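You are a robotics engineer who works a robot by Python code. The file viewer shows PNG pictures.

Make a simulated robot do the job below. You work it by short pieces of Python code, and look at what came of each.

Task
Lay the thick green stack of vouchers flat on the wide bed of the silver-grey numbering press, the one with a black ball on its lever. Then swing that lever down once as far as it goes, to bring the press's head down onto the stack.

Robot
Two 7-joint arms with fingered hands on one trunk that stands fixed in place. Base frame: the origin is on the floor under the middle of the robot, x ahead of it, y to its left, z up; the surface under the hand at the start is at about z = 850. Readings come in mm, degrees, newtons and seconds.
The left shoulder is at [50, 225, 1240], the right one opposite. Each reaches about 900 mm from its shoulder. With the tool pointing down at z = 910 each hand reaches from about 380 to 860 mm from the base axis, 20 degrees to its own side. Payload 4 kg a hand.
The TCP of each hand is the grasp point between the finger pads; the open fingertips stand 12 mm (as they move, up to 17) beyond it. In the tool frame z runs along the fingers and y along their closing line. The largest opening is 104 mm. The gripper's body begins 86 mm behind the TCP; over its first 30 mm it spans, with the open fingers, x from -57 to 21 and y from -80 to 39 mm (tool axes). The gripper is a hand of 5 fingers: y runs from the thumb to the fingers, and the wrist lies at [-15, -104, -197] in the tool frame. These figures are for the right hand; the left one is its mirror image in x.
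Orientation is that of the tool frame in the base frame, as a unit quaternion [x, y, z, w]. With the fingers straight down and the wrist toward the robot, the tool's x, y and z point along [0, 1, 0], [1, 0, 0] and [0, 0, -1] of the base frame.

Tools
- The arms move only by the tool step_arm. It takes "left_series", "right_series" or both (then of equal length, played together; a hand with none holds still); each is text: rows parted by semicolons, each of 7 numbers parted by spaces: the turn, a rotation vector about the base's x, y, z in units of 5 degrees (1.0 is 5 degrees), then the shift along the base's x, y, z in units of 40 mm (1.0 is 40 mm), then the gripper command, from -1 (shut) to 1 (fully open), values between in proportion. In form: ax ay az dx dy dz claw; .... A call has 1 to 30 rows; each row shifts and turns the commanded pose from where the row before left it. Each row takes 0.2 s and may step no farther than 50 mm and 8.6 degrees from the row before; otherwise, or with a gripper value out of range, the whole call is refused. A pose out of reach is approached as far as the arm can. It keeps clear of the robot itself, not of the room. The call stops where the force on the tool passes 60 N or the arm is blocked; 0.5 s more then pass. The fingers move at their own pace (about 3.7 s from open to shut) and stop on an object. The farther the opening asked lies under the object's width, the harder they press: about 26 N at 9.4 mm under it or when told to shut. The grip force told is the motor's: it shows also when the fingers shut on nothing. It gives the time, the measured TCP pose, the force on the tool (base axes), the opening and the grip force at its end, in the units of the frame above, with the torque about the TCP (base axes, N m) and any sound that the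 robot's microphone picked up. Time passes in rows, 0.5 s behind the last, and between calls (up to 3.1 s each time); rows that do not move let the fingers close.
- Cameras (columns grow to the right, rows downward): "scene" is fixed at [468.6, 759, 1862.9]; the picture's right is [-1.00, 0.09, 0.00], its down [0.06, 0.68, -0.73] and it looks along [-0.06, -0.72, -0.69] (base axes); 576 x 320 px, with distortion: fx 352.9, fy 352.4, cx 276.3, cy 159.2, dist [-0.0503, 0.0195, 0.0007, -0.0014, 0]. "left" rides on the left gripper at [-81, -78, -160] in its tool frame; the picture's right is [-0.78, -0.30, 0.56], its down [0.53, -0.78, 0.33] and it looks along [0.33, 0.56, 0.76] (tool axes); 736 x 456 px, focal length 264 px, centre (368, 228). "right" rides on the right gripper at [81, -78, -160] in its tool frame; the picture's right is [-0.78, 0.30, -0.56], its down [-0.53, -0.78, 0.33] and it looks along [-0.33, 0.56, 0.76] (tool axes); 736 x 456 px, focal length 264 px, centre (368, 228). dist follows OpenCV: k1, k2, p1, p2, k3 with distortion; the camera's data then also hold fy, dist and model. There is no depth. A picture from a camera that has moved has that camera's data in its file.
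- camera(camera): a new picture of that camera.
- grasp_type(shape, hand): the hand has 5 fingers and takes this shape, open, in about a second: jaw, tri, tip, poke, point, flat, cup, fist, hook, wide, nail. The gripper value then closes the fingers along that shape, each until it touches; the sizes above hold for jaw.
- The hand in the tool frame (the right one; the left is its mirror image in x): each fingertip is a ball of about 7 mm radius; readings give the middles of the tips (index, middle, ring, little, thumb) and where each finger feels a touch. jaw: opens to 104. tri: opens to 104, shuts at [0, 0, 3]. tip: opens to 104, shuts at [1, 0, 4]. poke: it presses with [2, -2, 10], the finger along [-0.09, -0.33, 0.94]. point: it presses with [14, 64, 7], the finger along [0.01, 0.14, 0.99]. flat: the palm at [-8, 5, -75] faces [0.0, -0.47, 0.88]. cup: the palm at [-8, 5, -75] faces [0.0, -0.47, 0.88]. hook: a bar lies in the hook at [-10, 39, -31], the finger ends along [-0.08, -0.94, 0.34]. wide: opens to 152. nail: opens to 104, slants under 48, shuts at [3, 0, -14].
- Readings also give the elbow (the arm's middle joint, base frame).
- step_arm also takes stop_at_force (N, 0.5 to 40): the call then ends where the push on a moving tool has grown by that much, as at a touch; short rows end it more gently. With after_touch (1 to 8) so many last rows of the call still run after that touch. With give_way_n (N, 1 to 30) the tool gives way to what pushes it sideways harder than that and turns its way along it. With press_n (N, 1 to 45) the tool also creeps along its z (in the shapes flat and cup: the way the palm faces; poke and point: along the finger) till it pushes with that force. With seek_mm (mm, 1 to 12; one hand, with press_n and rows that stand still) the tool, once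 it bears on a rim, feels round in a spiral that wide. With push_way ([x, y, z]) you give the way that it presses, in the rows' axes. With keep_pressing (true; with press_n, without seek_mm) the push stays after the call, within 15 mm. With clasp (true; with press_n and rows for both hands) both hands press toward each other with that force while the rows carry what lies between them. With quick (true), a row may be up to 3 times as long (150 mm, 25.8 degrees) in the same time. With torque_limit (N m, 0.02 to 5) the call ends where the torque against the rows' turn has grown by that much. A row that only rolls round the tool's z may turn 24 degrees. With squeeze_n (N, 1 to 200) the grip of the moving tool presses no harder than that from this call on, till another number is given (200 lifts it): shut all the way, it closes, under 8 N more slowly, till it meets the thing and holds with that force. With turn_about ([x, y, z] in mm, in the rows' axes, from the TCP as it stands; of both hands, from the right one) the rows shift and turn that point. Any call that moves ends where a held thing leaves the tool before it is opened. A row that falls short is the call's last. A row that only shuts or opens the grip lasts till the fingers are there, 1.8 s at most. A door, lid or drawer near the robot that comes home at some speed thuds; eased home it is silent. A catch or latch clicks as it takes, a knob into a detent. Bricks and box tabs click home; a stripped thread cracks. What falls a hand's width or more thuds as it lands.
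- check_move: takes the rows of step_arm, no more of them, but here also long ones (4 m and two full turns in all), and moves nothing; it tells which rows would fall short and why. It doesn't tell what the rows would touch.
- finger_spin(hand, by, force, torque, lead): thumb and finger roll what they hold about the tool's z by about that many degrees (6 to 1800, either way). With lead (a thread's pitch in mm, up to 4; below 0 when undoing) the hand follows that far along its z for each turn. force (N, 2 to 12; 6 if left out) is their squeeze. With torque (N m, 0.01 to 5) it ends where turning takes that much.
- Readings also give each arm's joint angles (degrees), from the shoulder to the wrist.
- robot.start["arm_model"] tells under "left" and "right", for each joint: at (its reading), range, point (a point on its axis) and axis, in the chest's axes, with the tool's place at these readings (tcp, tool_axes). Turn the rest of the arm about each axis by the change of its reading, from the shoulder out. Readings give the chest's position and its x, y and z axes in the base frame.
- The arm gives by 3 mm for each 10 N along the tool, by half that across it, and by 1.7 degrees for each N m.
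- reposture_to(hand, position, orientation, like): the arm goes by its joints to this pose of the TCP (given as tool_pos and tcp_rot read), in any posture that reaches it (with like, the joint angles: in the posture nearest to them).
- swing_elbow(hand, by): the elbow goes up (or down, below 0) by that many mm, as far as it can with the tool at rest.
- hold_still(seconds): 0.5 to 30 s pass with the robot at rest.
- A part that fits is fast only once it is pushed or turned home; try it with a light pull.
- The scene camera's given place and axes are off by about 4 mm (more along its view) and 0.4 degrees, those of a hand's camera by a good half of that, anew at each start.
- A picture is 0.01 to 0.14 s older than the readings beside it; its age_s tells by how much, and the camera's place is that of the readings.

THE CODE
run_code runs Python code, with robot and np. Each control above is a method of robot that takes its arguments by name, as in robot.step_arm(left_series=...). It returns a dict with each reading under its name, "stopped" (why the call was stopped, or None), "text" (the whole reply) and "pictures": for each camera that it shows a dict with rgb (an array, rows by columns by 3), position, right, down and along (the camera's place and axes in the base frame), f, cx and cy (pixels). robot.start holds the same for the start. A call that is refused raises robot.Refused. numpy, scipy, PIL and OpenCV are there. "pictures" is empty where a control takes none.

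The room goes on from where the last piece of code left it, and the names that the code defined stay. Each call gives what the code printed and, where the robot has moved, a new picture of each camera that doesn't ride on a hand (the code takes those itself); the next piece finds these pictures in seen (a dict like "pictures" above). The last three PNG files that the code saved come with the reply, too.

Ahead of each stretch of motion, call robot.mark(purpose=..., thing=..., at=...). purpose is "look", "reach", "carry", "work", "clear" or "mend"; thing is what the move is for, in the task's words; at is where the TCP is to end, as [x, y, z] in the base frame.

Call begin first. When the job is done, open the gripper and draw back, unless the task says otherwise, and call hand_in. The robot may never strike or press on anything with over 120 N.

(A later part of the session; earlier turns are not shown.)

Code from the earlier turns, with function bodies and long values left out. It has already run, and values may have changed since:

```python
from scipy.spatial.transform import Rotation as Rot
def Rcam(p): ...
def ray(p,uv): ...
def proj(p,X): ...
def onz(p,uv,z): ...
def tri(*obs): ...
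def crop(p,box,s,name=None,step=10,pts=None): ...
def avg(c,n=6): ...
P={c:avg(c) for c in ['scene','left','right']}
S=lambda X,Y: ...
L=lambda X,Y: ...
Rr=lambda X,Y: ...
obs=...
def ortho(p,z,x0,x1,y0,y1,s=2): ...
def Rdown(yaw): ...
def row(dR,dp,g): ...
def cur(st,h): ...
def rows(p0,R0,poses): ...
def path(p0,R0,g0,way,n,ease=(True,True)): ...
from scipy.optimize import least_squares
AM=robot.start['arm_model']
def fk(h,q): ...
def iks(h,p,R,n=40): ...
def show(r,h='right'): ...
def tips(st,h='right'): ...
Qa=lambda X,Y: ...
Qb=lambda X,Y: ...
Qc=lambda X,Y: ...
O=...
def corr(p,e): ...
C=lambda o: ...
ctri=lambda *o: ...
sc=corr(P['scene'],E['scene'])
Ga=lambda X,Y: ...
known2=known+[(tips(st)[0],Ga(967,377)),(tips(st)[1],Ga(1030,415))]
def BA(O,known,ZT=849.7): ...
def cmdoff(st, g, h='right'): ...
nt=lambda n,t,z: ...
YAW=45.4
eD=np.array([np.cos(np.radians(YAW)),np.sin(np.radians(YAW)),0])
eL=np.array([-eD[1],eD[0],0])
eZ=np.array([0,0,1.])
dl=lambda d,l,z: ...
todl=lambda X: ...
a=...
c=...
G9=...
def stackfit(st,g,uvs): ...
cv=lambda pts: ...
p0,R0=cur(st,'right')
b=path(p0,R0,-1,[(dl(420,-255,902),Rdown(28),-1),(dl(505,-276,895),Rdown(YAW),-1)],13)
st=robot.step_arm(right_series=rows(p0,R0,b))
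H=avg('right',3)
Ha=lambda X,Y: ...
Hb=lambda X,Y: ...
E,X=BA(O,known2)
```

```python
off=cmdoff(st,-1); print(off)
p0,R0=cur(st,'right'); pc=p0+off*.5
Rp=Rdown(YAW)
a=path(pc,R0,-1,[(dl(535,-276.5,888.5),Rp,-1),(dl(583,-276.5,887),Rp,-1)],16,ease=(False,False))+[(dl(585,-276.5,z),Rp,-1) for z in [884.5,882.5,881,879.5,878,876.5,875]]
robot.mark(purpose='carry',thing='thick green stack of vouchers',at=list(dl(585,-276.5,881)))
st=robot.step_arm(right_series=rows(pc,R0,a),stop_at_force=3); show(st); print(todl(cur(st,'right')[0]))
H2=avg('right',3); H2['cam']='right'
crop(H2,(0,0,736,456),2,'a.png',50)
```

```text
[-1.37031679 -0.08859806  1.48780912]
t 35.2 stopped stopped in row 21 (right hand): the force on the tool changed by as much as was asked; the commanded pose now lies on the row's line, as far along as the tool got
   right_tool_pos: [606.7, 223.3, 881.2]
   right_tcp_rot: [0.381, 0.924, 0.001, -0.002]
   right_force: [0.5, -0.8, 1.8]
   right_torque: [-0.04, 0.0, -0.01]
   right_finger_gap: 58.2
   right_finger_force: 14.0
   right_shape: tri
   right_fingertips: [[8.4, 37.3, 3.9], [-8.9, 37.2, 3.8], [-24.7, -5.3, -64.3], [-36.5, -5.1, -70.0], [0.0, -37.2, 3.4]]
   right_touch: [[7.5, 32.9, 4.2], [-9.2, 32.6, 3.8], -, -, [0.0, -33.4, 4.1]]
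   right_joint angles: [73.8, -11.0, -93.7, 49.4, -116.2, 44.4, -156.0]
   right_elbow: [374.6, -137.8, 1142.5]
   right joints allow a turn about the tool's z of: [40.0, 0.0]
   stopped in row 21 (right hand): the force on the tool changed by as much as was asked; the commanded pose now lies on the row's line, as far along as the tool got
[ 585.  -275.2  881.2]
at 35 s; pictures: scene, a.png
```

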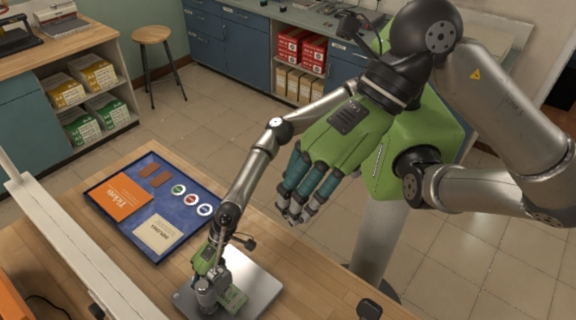

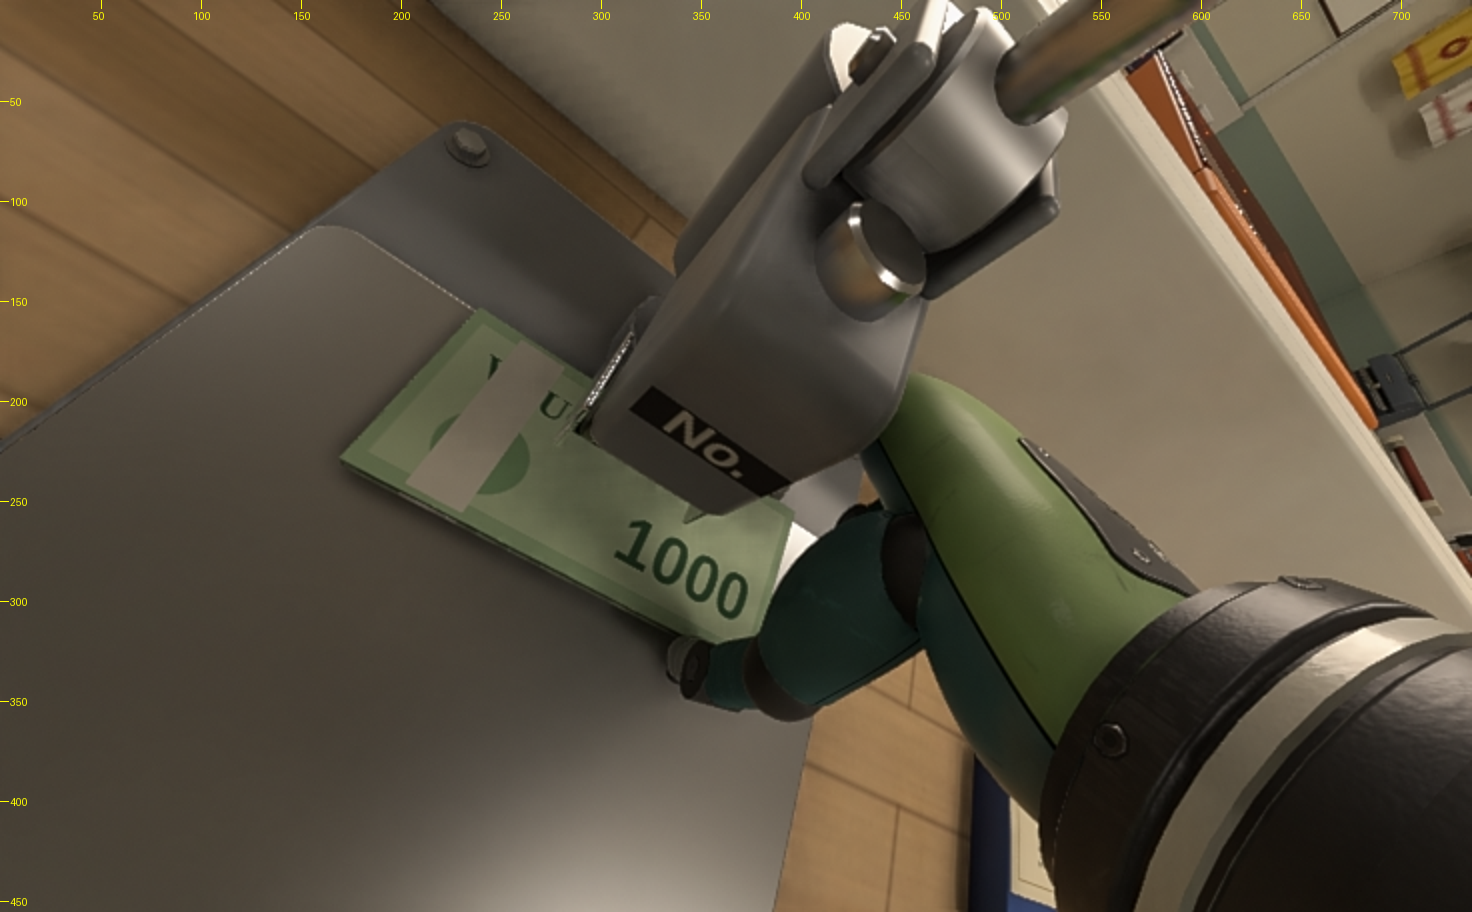

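```python
H2a=lambda X,Y:(H2,(X/2-.5,Y/2-.5))
Lb=lambda X,Y:(P['left'],(535+X/13-.5,185+Y/13-.5)); Sc=lambda X,Y:(P['scene'],(185+X/18-.5,255+Y/18-.5))
x,r=ctri(H2a(866,58),Lb(385,515),Sc(590,435)); print('pin',todl(x),r)
x,r=ctri(H2a(866,58),Lb(385,515)); print('pin',todl(x),r)
def onl(o,l):
    p,v=ray(*C(o)); return todl(p+v*(l-p@eL)/(v@eL))
print('rod',onl(H2a(1022,90),-222.5),onl(H2a(1140,0),-222.5),onl(Sc(555,270),-222),onl(Sc(585,10),-222),onl(Lb(600,402),-222),onl(Lb(930,285),-222))
print('ball dia',13.3/352.9*((X['ball']-sc['position'])@sc['along']))
ball=dl(544,-222.2,1178.5); piv=dl(614,-222.2,1015)
p0,R0=cur(st,'right')
def arc(th,pg,Rg_):
    Rr_=Rot.from_rotvec(-eL*np.radians(th)); return piv+Rr_.apply(pg-piv),Rr_*Rg_
print(todl(arc(60,ball,R0)[0]))
for yaw in [30,45.4,60]:
  for ph in [0,10]:
    Rl=Rot.from_rotvec(-eL*np.radians(ph))*Rdown(yaw)
    a=[(dl(585,-280,900),R0,.5),(dl(550,-330,960),R0,.5),(dl(545,-325,1040),R0,.5),(dl(545,-325,1120),Rl,.5),(dl(544,-300,1178),Rl,.5),(ball,Rl,.2)]+[arc(t,ball,Rl)+(-1,) for t in range(5,86,5)]
    print(yaw,ph,robot.check_move(right_series=rows(p0,R0,a))['text'].split('\n')[0])
```

```text
pin [ 612.9 -204.3 1011.7] [0.4, 0.3, 0.4]
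pin [ 613.3 -204.3 1011.3] [0.2, 0.2]
rod [ 601.8 -222.5 1026.5] [ 597.1 -222.5 1040.8] [ 601.2 -222.  1022.9] [ 587. -222. 1075.] [ 594.3 -222.  1051.3] [ 560.2 -222.  1139. ]
ball dia 31.591199744364015
[ 437.4 -222.2 1036.1]
30 0 right hand would fall short: row 14, 15, 16, 17, 18, 19, 20, 21, 22, 23 (row 14: joint 5 at its end (1 is at the shoulder); short by 12.0 mm and 4.0 degrees; another posture of the arm reaches the last pose)
30 10 right hand would fall short: row 12, 13, 14, 15, 16, 17, 18, 19, 20, 21, 22, 23 (row 12: joint 5 at its end (1 is at the shoulder); short by 6.0 mm and 2.0 degrees; another posture of the arm reaches the last pose)
45.4 0 right hand would fall short: row 14, 15, 16, 17, 18, 19, 20, 21, 22, 23 (row 14: joint 5 at its end (1 is at the shoulder); short by 13.0 mm and 4.0 degrees; another posture of the arm reaches the last pose)
45.4 10 right hand would fall short: row 12, 13, 14, 15, 16, 17, 18, 19, 20, 21, 22, 23 (row 12: joint 5 at its end (1 is at the shoulder); short by 7.0 mm and 2.0 degrees; another posture of the arm reaches the last pose)
60 0 right hand would fall short: row 4, 5, 16, 17, 18, 19, 20, 21, 22, 23 (row 4: joint 7 at its end (1 is at the shoulder); short by 21.0 mm and 4.0 degrees; another posture of the arm reaches the last pose)
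60 10 right hand would fall short: row 15, 16, 17, 18, 19, 20, 21, 22, 23 (row 15: joint 5, 7 at its end (1 is at the shoulder); short by 15.0 mm and 5.0 degrees; another posture of the arm reaches the last pose)
at 35 s; pictures: scene
```

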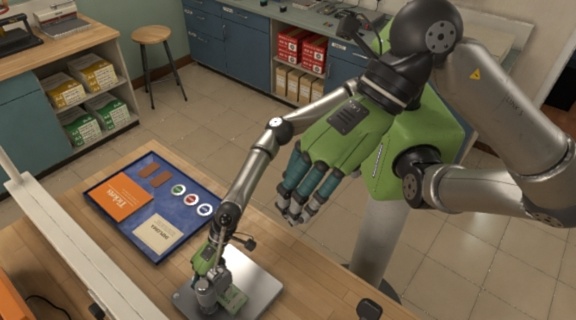

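```python
piv=dl(613,-222.2,1011.5)
pl,Rl0=cur(st,'left'); print(todl(pl))
for yaw in [15,30,45.4]:
  for ph in [-10,0,10]:
    Rl=Rot.from_rotvec(-eL*np.radians(ph))*Rdown(yaw)
    a=path(pl,Rl0,1,[(dl(540,-200,1260),Rl,.3),(ball,Rl,.2)],12)+[arc(t,ball,Rl)+(-1,) for t in range(5,86,5)]
    print(yaw,ph,robot.check_move(left_series=rows(pl,Rl0,a))['text'].split('\n')[0])
print()
for yaw in [15,30,45.4]:
  for ph in [-10,0,10]:
    Rl=Rot.from_rotvec(-eL*np.radians(ph))*Rdown(yaw)
    a=path(pl,Rl0,1,[(dl(540,-200,1260),Rl,.3),(ball,Rl,.2)],12)+[arc(t,ball,Rl)+(-1,) for t in range(5,86,5)]
    b=path(p0,R0,.5,[(dl(585,-285,905),R0,.5),(dl(500,-480,980),R0,.5)],8); b+=[b[-1]]*(len(a)-len(b))
    print(yaw,ph,robot.check_move(left_series=rows(pl,Rl0,a),right_series=rows(p0,R0,b))['text'].split('\n')[0])
```

```text
[ 580.5   40.6 1507.2]
15 -10 left hand would fall short: row 21, 22, 23, 24, 25, 26, 27, 28, 29 (row 21: joint 1, 2 at its end (1 is at the shoulder); short by 16.0 mm and 5.0 degrees; another posture of the arm reaches the last pose)
15 0 left hand would fall short: row 19, 20, 21, 22, 23, 24, 25, 26, 27, 28, 29 (row 19: joint 1, 2 at its end (1 is at the shoulder); short by 6.0 mm and 2.0 degrees; another posture of the arm reaches the last pose)
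15 10 left hand would fall short: row 18, 19, 20, 21, 22, 23, 24, 25, 26, 27, 28, 29 (row 18: joint 1, 2 at its end (1 is at the shoulder); short by 6.0 mm and 2.0 degrees; another posture of the arm reaches the last pose)
30 -10 left hand would fall short: row 19, 20, 21, 22, 23, 24, 25, 26, 27, 28, 29 (row 19: joint 1, 2 at its end (1 is at the shoulder); short by 6.0 mm and 2.0 degrees; another posture of the arm reaches the last pose)
30 0 left hand would fall short: row 18, 19, 20, 21, 22, 23, 24, 25, 26, 27, 28, 29 (row 18: joint 1, 2 at its end (1 is at the shoulder); short by 7.0 mm and 2.0 degrees; another posture of the arm reaches the last pose)
30 10 left hand would fall short: row 17, 18, 19, 20, 21, 22, 23, 24, 25, 26, 27, 28, 29 (row 17: joint 1, 2, 6 at its end (1 is at the shoulder); short by 8.0 mm and 2.0 degrees; another posture of the arm reaches the last pose)
45.4 -10 left hand would fall short: row 18, 19, 20, 21, 22, 23, 24, 25, 26, 27, 28, 29 (row 18: joint 1, 2, 6 at its end (1 is at the shoulder); short by 8.0 mm and 3.0 degrees; another posture of the arm reaches the last pose)
45.4 0 left hand would fall short: row 17, 18, 19, 20, 21, 22, 23, 24, 25, 26, 27, 28, 29 (row 17: joint 1, 2, 6 at its end (1 is at the shoulder); short by 10.0 mm and 3.0 degrees; another posture of the arm reaches the last pose)
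45.4 10 left hand would fall short: row 16, 17, 18, 19, 20, 21, 22, 23, 24, 25, 26, 27, 28, 29 (row 16: joint 2, 6 at its end (1 is at the shoulder); short by 13.0 mm and 4.0 degrees; another posture of the arm reaches the last pose)

15 -10 left hand would fall short: row 21, 22, 23, 24, 25, 26, 27, 28, 29 (row 21: joint 1, 2 at its end (1 is at the shoulder); short by 16.0 mm and 5.0 degrees; another posture of the arm reaches the last pose)
15 0 left hand would fall short: row 19, 20, 21, 22, 23, 24, 25, 26, 27, 28, 29 (row 19: joint 1, 2 at its end (1 is at the shoulder); short by 6.0 mm and 2.0 degrees; another posture of the arm reaches the last pose)
15 10 left hand would fall short: row 18, 19, 20, 21, 22, 23, 24, 25, 26, 27, 28, 29 (row 18: joint 1, 2 at its end (1 is at the shoulder); short by 6.0 mm and 2.0 degrees; another posture of the arm reaches the last pose)
30 -10 left hand would fall short: row 19, 20, 21, 22, 23, 24, 25, 26, 27, 28, 29 (row 19: joint 1, 2 at its end (1 is at the shoulder); short by 6.0 mm and 2.0 degrees; another posture of the arm reaches the last pose)
30 0 left hand would fall short: row 18, 19, 20, 21, 22, 23, 24, 25, 26, 27, 28, 29 (row 18: joint 1, 2 at its end (1 is at the shoulder); short by 7.0 mm and 2.0 degrees; another posture of the arm reaches the last pose)
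30 10 left hand would fall short: row 17, 18, 19, 20, 21, 22, 23, 24, 25, 26, 27, 28, 29 (row 17: joint 1, 2, 6 at its end (1 is at the shoulder); short by 8.0 mm and 2.0 degrees; another posture of the arm reaches the last pose)
45.4 -10 left hand would fall short: row 18, 19, 20, 21, 22, 23, 24, 25, 26, 27, 28, 29 (row 18: joint 1, 2, 6 at its end (1 is at the shoulder); short by 8.0 mm and 3.0 degrees; another posture of the arm reaches the last pose)
45.4 0 left hand would fall short: row 17, 18, 19, 20, 21, 22, 23, 24, 25, 26, 27, 28, 29 (row 17: joint 1, 2, 6 at its end (1 is at the shoulder); short by 10.0 mm and 3.0 degrees; another posture of the arm reaches the last pose)
45.4 10 left hand would fall short: row 16, 17, 18, 19, 20, 21, 22, 23, 24, 25, 26, 27, 28, 29 (row 16: joint 2, 6 at its end (1 is at the shoulder); short by 13.0 mm and 4.0 degrees; another posture of the arm reaches the last pose)
at 35 s; pictures: scene
```

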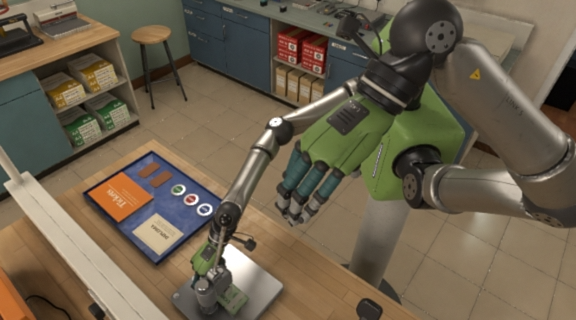

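```python
def ik_near(h,p,R,q0,ez=None,lim=True):
    rg=np.array(AM[h]['range'],float)
    if not lim: rg[4]=[-400,400]; rg[6]=[-400,400]
    def f(q):
        a,b,pt=fk(h,q); return np.r_[a-p,(b*R.inv()).as_rotvec()*300,(q-q0)*.01,0 if ez is None else (pt[3][2]-ez)*.05]
    s=least_squares(f,np.clip(q0,rg[:,0]+.01,rg[:,1]-.01),bounds=(rg[:,0],rg[:,1]),max_nfev=60); return s.x
for yaw,ez in [(45.4,1250),(45.4,1050),(0,1250),(80,1250)]:
    q=np.array(st['right_joint angles']); print(yaw,ez)
    q=ik_near('right',dl(550,-300,1030),Rdown((yaw+45)/2),q,ez,False)
    for t in range(0,81,16):
        p,R=arc(t,ball,Rdown(yaw)); q=ik_near('right',p,R,q,ez,False); pt=fk('right',q)[2]; print('  ',t,q.round(0),pt[3].round(0),pt[5].round(0))
```

```text
45.4 1250
   0 [  90.  -10.  -66.   69. -118.   81. -150.] [ 392. -147. 1251.] [ 478.  146. 1376.]
   16 [  91.    6.  -79.   97. -127.   65. -129.] [ 400. -244. 1250.] [ 412.   80. 1314.]
   32 [  92.   16.  -94.  115. -157.   55. -101.] [ 392. -301. 1250.] [ 361.   28. 1228.]
   48 [  93.   16. -114.  121. -196.   60.  -68.] [ 391. -306. 1250.] [ 328.   -5. 1126.]
   64 [  94.    4. -137.  114. -220.   84.  -43.] [ 400. -235. 1249.] [ 316.  -17. 1015.]
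   80 [  82.   -5. -147.   96. -233.  101.  -35.] [ 392. -185. 1175.] [326.  -7. 904.]
45.4 1050
   0 [  73.  -23.  -38.   69. -149.   97. -166.] [ 358.  -77. 1162.] [ 477.  146. 1375.]
   16 [  52.  -20.  -36.   97. -164.   94. -170.] [ 315.  -96. 1051.] [ 412.   80. 1314.]
   32 [  55.    7.  -59.  115. -160.   70. -142.] [ 343. -250. 1049.] [ 361.   28. 1228.]
   48 [  55.   20.  -77.  121. -190.   51. -114.] [ 326. -327. 1049.] [ 328.   -5. 1126.]
   64 [  55.   23.  -95.  114. -235.   50.  -75.] [ 318. -346. 1050.] [ 316.  -17. 1015.]
   80 [  57.   16. -113.   96. -262.   70.  -47.] [ 334. -304. 1050.] [326.  -7. 904.]
0 1250
   0 [  90.  -21.  -64.   63. -140.  103. -111.] [ 370.  -83. 1251.] [ 436.  216. 1376.]
   16 [  91.   -5.  -78.   93. -138.   96.  -86.] [ 397. -173. 1250.] [ 369.  149. 1319.]
   32 [  92.    3.  -91.  111. -152.   90.  -63.] [ 400. -224. 1250.] [ 317.   95. 1239.]
   48 [  93.    4. -110.  119. -173.   92.  -37.] [ 400. -229. 1250.] [ 281.   60. 1141.]
   64 [  94.   -7. -132.  114. -188.  103.  -10.] [ 396. -170. 1250.] [ 266.   44. 1034.]
   80 [  85.  -17. -147.   98. -195.  115.    8.] [ 378. -112. 1192.] [273.  51. 924.]
80 1250
   0 [  90.  -11.  -62.   58.  -96.   77. -194.] [ 391. -143. 1251.] [ 537.  126. 1376.]
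   16 [  91.    8.  -78.   89.  -98.   52. -180.] [ 399. -256. 1250.] [ 470.   58. 1321.]
   32 [  92.   20.  -91.  108. -128.   31. -156.] [ 386. -325. 1249.] [ 417.    4. 1243.]
   48 [  93.   23. -109.  116. -199.   28.  -96.] [ 379. -347. 1248.] [ 381.  -32. 1146.]
   64 [  94.   15. -132.  112. -239.   55.  -64.] [ 392. -303. 1249.] [ 365.  -49. 1040.]
   80 [  87.    2. -147.   97. -250.   83.  -57.] [ 399. -223. 1206.] [370. -43. 931.]
at 35 s; pictures: none, as the robot has not moved
```

```python
nP=np.array([0,-.47,.88]); nP/=np.linalg.norm(nP); fP=np.array([0,nP[2],-nP[1]]); palm=np.array([-8,5,-75.])
def palmpose(th,yaw,ph,u,xo,gap=0):
    R=Rot.from_rotvec(-eL*np.radians(ph))*Rdown(yaw)
    c=arc(th,ball,R)[0]
    return c-R.apply(palm+fP*u+np.array([xo,0,0])+nP*(16+gap)),R
p0,R0=cur(st,'right')
for y0,y1,ph0,ph1 in [(45,45,0,30),(45,60,0,34),(45,70,0,36),(45,80,0,36),(45,70,-8,30),(45,80,-8,42)]:
    f=lambda t:palmpose(t,y0+(y1-y0)*min(t/75,1),ph0+(ph1-ph0)*min(t/75,1),12,-8)
    a=[(dl(585,-280,900),R0,.5),(dl(550,-330,960),R0,.5),(dl(535,-335,1100),f(0)[1],.5),(f(0)[0]+[0,0,70],f(0)[1],1)]+[f(t)+(1,) for t in range(0,91,5)]
    print(y0,y1,ph0,ph1,todl(f(0)[0]),todl(f(80)[0]),robot.check_move(right_series=rows(p0,R0,a))['text'].split('\n')[0])
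```

```text
45 45 0 30 [ 536.1 -206.1 1123.3] [ 457.3 -206.1  920.7] right hand would fall short: row 18, 19, 20, 21, 22, 23 (row 18: joint 5 at its end (1 is at the shoulder); short by 15.0 mm and 2.0 degrees; another posture of the arm reaches the last pose)
45 60 0 34 [ 536.1 -206.1 1123.3] [ 457.6 -208.7  920.1] right hand would fall short: row 22, 23 (row 22: joint 5, 7 at its end (1 is at the shoulder); short by 15.0 mm and 1.0 degrees; another posture of the arm reaches the last pose)
45 70 0 36 [ 536.1 -206.1 1123.3] [ 457.7 -211.   919.6] every row is in reach
45 80 0 36 [ 536.1 -206.1 1123.3] [ 456.3 -213.6  918.6] every row is in reach
45 70 -8 30 [ 528.5 -206.1 1124.9] [ 452.1 -211.   917.7] every row is in reach
45 80 -8 42 [ 528.5 -206.1 1124.9] [ 461.8 -213.6  921. ] every row is in reach
at 35 s; pictures: scene
```

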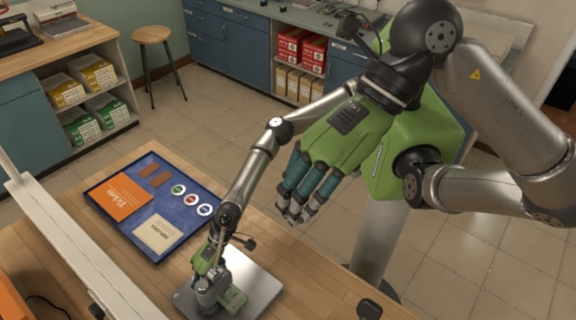

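```python
Rs=Rot.from_rotvec(eL*np.radians(5))*Rdown(45)
end=dl(530,-335,1130)
a=[(p0,R0,.46),(p0+[0,0,4],R0,.46),(dl(585,-278,897),R0,.46)]+path(dl(585,-278,897),R0,.46,[(dl(552,-328,960),R0,.6),(end,Rs,1)],9,ease=(True,True))
s=rows(p0,R0,a); c=robot.check_move(right_series=s)['text']; print(c)
if c.startswith('every'):
    robot.mark(purpose='clear',thing='thick green stack of vouchers',at=list(end))
    st=robot.step_arm(right_series=s); show(st); print(todl(cur(st,'right')[0]))
    J={c:avg(c,3) for c in ['left','right']}
    for c in J: J[c]['cam']=c
    crop(J['right'],(0,0,736,456),2,'a.png',50,pts=proj(corr(J['right'],E['right']),ball))
    crop(J['left'],(490,120,736,340),5,'b.png',20)
```

```text
every row is in reach
right fingertips at the last pose, as now bent (base frame): [[631.0, 173.0, 1124.0], [643.0, 161.0, 1124.0], [629.0, 125.0, 1196.0], [637.0, 116.0, 1202.0], [584.0, 115.0, 1132.0]]
t 38.9 stopped None
   right_tool_pos: [611.7, 143.3, 1133.2]
   right_tcp_rot: [0.381, 0.923, -0.044, -0.015]
   right_force: [-0.2, -0.1, 0.4]
   right_torque: [0.0, 0.0, -0.01]
   right_finger_gap: 101.0
   right_finger_force: 0.0
   right_shape: tri
   right_fingertips: [[8.9, 57.1, 2.6], [-8.6, 58.9, 4.2], [-24.9, -7.1, -55.8], [-36.4, -8.1, -62.6], [0.0, -58.9, 2.2]]
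   right_joint angles: [96.7, 0.5, -82.8, 63.3, -97.8, 69.4, -160.6]
   right_elbow: [394.0, -209.6, 1282.7]
   right joints allow a turn about the tool's z of: [80.0, 0.0]
[ 531.5 -334.9 1133.2]
at 39 s; pictures: scene, a.png, b.png
```

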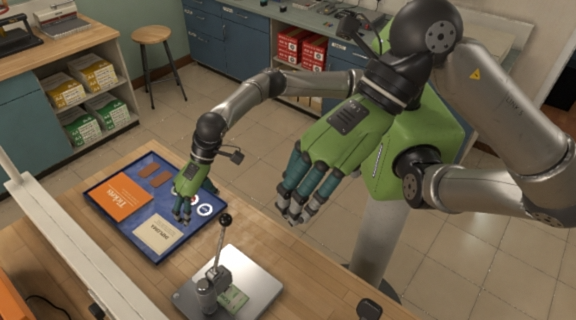

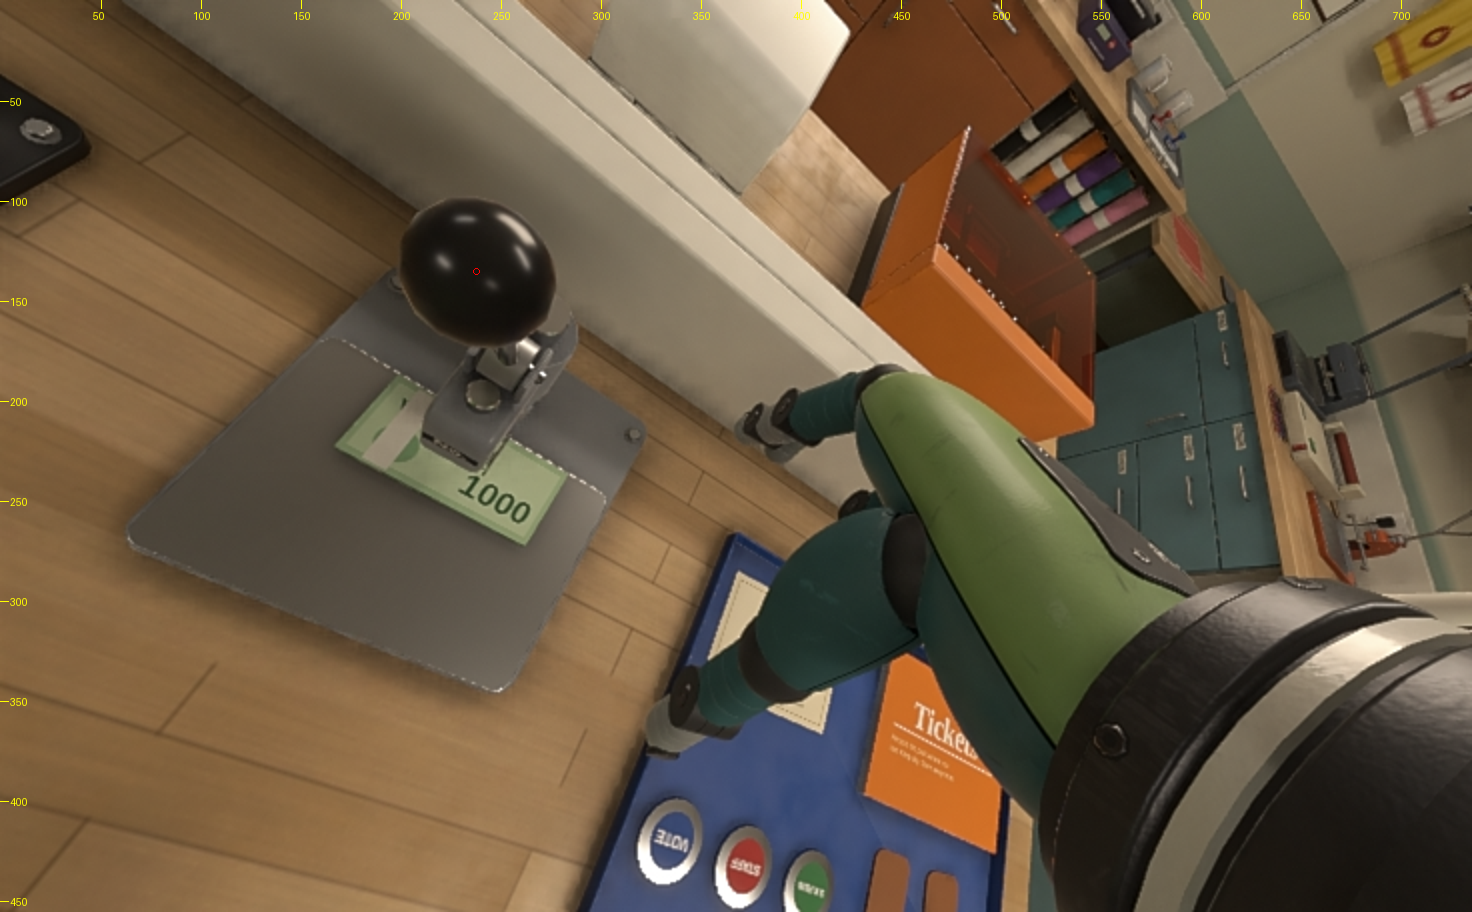

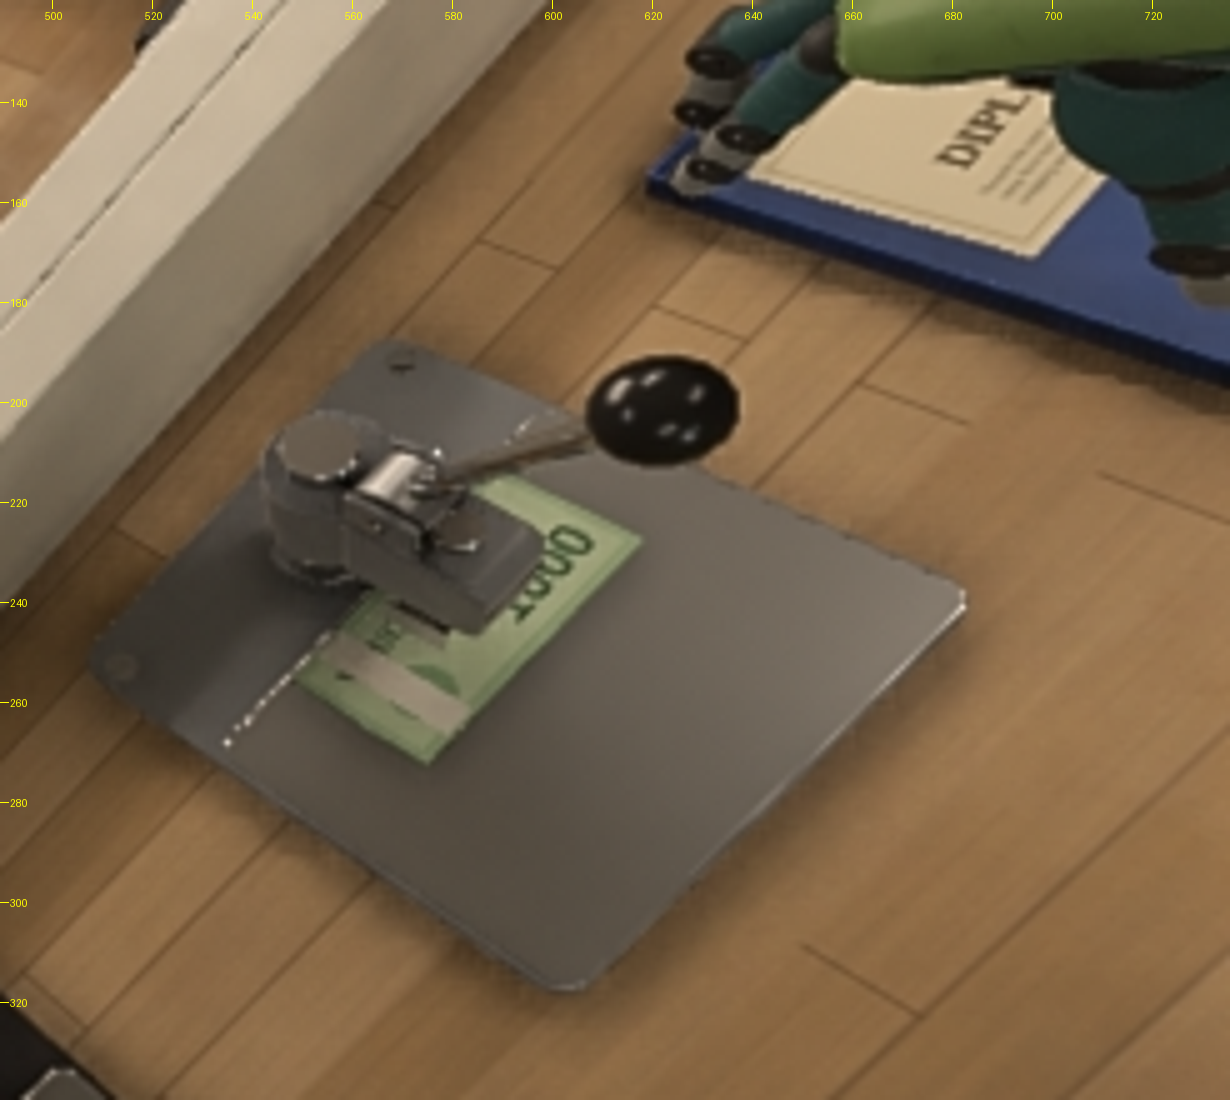

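```python
robot.mark(purpose='reach',thing='lever with the black ball',at=list(palmpose(0,45,-5,12,-8)[0]))
st=robot.grasp_type(shape='flat',hand='right'); show(st)
t=np.array(st['right_fingertips'])-palm; print(np.c_[t[:,0],t@fP,t@nP].round(1))
print([todl(onz(corr(J['right'],E['right']),(u/2-.5,v/2-.5),875)) for u,v in [(396,375),(334,446),(526,545),(567,475)]])
K={c:avg(c,3) for c in ['scene','left','right']}
p,R=cur(st,'right')
pp=[p+R.apply(palm),p+R.apply(palm+fP*12+[-8,0,0]+nP*16)]
crop(K['right'],(0,0,736,456),2,'a.png',50,pts=proj(corr(K['right'],E['right']),pp))
crop(K['left'],(540,20,736,240),5,'b.png',20,pts=proj(corr(K['left'],E['left']),pp))
crop(K['scene'],(140,100,280,240),8,'c.png',20,pts=proj(corr(K['scene'],E['scene']),pp))
```

```text
t 39.8 stopped None
   right_tool_pos: [611.8, 143.3, 1133.2]
   right_tcp_rot: [0.381, 0.923, -0.044, -0.015]
   right_force: [0.3, -0.8, 0.2]
   right_torque: [-0.01, 0.04, -0.01]
   right_finger_gap: 0.0
   right_finger_force: 0.0
   right_shape: flat
   right_fingertips: [[11.0, 92.3, -17.9], [-11.5, 100.6, -14.2], [-31.8, 90.3, -16.6], [-55.0, 67.8, -29.7], [46.0, 52.5, -46.7]]
   right_joint angles: [96.7, 0.5, -82.8, 63.3, -97.8, 69.4, -160.6]
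   right_elbow: [394.0, -209.6, 1282.7]
[[ 19.  103.9   9.2]
 [ -3.5 113.    8.6]
 [-23.8 102.8  11.3]
 [-47.   76.7  10.4]
 [ 54.   55.2   2.6]]
[array([ 617.7, -157.6,  875. ]), array([ 553.4, -158.3,  875. ]), array([ 554. , -298.5,  875. ]), array([ 618.1, -297.7,  875. ])]
at 40 s; pictures: scene, a.png, b.png, c.png
```

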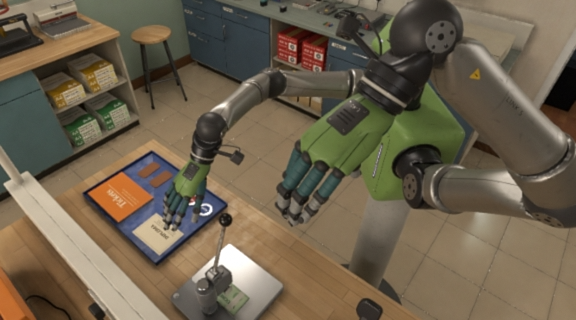

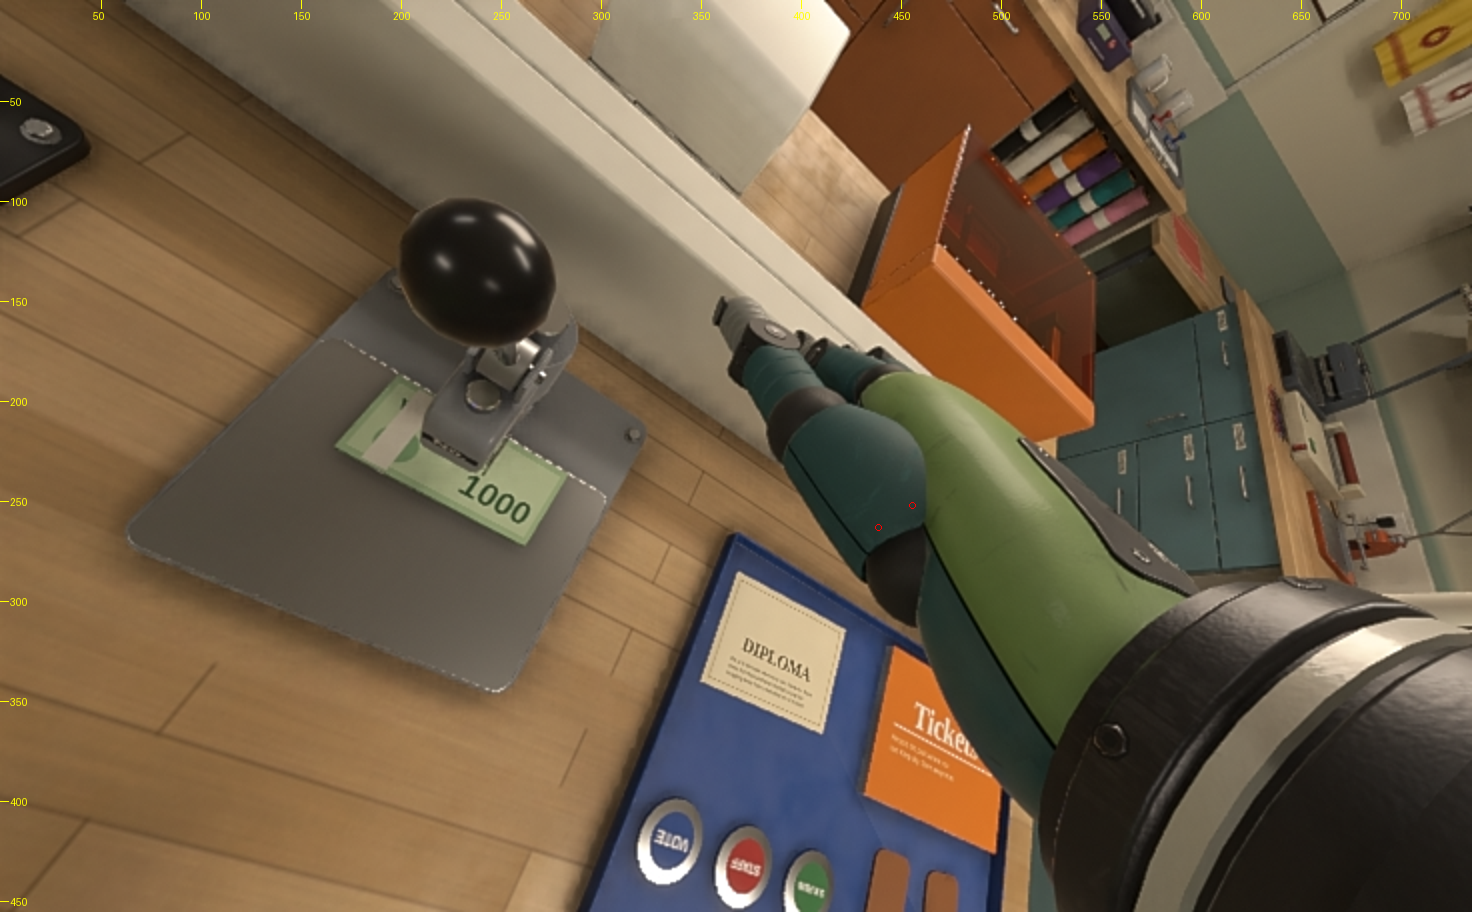

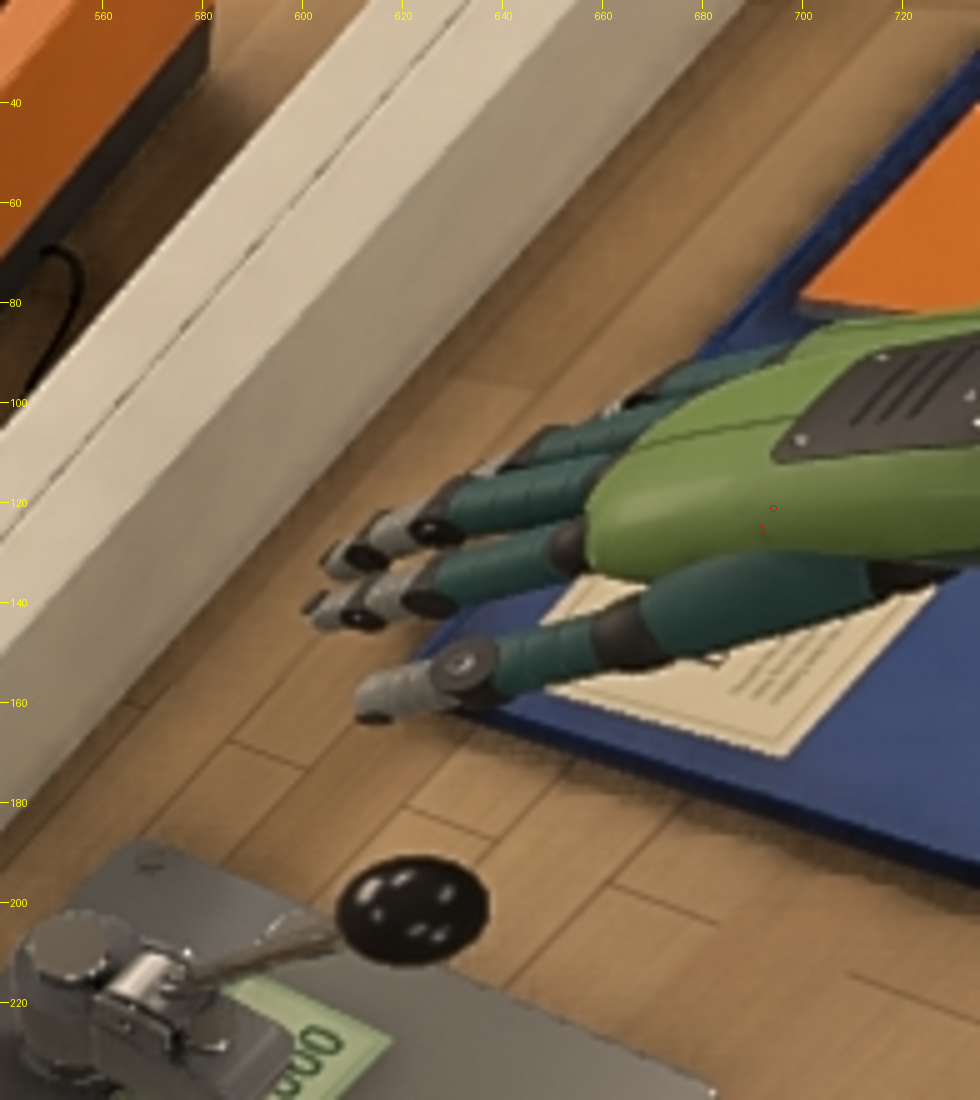

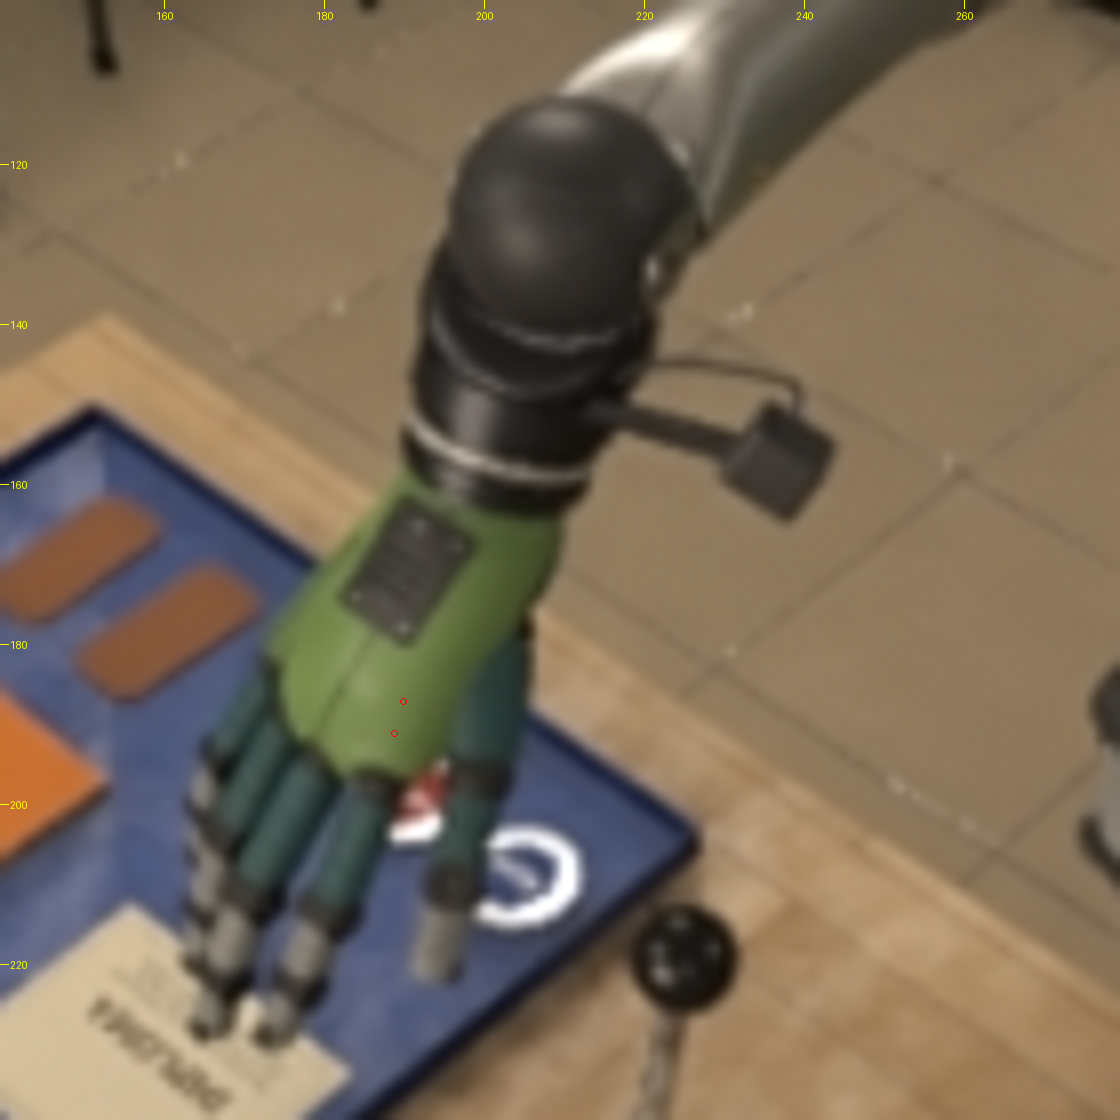

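```python
def sched(t,gap=0,xo=-5):
    k=min(t/75,1); return palmpose(t,45+33*k,-5+45*k,3+np.radians(t-45*k)*16,xo,gap)
tt=np.array(st['right_fingertips'])
for t in [0,40,60,70,80,90]:
    p,R=sched(t); c=arc(t,ball,R)[0]; v=(piv-c)/np.linalg.norm(piv-c); w=R.apply(tt)+p-c
    print(t,np.linalg.norm(w-np.outer(w@v,v),axis=1).round(0),todl(R.apply(nP)*100),todl(np.cross(-eL,-v)*100),todl(p+R.apply([-15,-104,-197])))
off=cmdoff(st,1); print(off)
p0,R0=cur(st,'right'); pc=p0+off*.7
a=path(pc,R0,1,[sched(0,30,80)+(1,),sched(0,32,25)+(1,),sched(0,20,-2)+(1,),sched(0,6)+(1,)],9)
c=robot.check_move(right_series=rows(pc,R0,a+[sched(t)+(1,) for t in range(0,91,5)]))['text']; print(c)
if c.startswith('every'):
    robot.mark(purpose='reach',thing='lever with the black ball',at=list(sched(0)[0]))
    st=robot.step_arm(right_series=rows(pc,R0,a)); show(st); print(a[-1][0])
```

```text
0 [67. 68. 63. 63. 72.] [-54.6   0.3 -83.8] [-92.4  -0.  -38.2] [ 452.3 -223.5 1324.6]
40 [57. 48. 37. 40. 72.] [-13.8 -13.9 -98.1] [-46.3   0.  -88.7] [ 310.3 -256.1 1193.7]
60 [61. 47. 29. 27. 73.] [  9.1 -20.7 -97.4] [-13.1  -0.  -99.1] [ 277.4 -272.2 1105.4]
70 [64. 50. 29. 21. 74.] [ 20.6 -23.8 -94.9] [  4.3  -0.  -99.9] [ 271.8 -280.1 1059.5]
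80 [66. 51. 28. 12. 73.] [ 26.3 -25.4 -93.1] [ 21.6   0.  -97.6] [ 273.3 -284.6 1021.1]
90 [66. 52. 29.  5. 72.] [ 26.3 -25.4 -93.1] [ 38.2   0.  -92.4] [ 280.3 -285.9  990.7]
[ 0.17536507 -0.85826628 -2.08757233]
every row is in reach
right fingertips at the last pose, as now bent (base frame): [[471.0, 251.0, 951.0], [493.0, 254.0, 960.0], [510.0, 238.0, 962.0], [523.0, 207.0, 970.0], [425.0, 217.0, 939.0]]
t 41.9 stopped None
   right_tool_pos: [530.0, 239.4, 1122.0]
   right_tcp_rot: [0.383, 0.923, -0.039, -0.016]
   right_force: [0.2, -0.6, -0.6]
   right_torque: [-0.03, 0.04, 0.0]
   right_finger_gap: 0.0
   right_finger_force: 0.1
   right_shape: flat
   right_fingertips: [[11.3, 92.8, -21.5], [-10.5, 106.1, -20.3], [-32.3, 97.7, -24.2], [-55.6, 75.2, -36.0], [40.6, 56.0, -47.4]]
   right_joint angles: [100.0, -9.1, -87.7, 67.9, -99.2, 67.4, -144.5]
   right_elbow: [386.5, -150.9, 1299.3]
   right joints allow a turn about the tool's z of: [40.0, -20.0]
[ 529.58988589  239.06824695 1124.28035002]
at 42 s; pictures: scene
```

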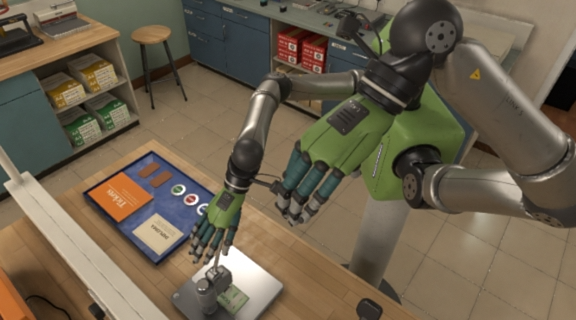

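```python
robot.mark(purpose='work',thing='lever with the black ball',at=list(sched(72)[0]))
pc,Rc=a[-1][:2]
b=[sched(t)+(1,) for t in np.arange(0,36.1,2)]
st=robot.step_arm(right_series=rows(pc,Rc,b),stop_at_force=20); show(st); print(b[-1][0])
def look():
    M={c:avg(c,2) for c in ['scene','left','right']}
    for c in M: M[c]['cam']=c
    crop(M['right'],(0,0,736,456),2,'a.png',50)
    crop(M['left'],(520,170,736,320),6,'b.png',20)
    crop(M['scene'],(170,180,330,320),8,'c.png',20)
    return M
M1=look()
```

```text
t 46.7 stopped None
   right_tool_pos: [478.2, 185.9, 1050.4]
   right_tcp_rot: [0.251, 0.957, 0.126, 0.069]
   right_force: [0.5, 0.7, 5.8]
   right_torque: [-0.12, 0.02, 0.02]
   right_finger_gap: 0.0
   right_finger_force: 0.1
   right_shape: flat
   right_fingertips: [[11.6, 90.9, -18.0], [-10.5, 106.1, -20.3], [-32.3, 97.7, -24.2], [-55.6, 75.2, -36.0], [40.6, 56.0, -47.4]]
   right_joint angles: [89.3, 12.5, -94.0, 104.5, -131.3, 46.0, -132.5]
   right_elbow: [400.3, -279.9, 1231.1]
   right joints allow a turn about the tool's z of: [350.0, -20.0]
[ 479.13386682  185.87601602 1048.87395878]
at 47 s; pictures: scene, a.png, b.png, c.png
```

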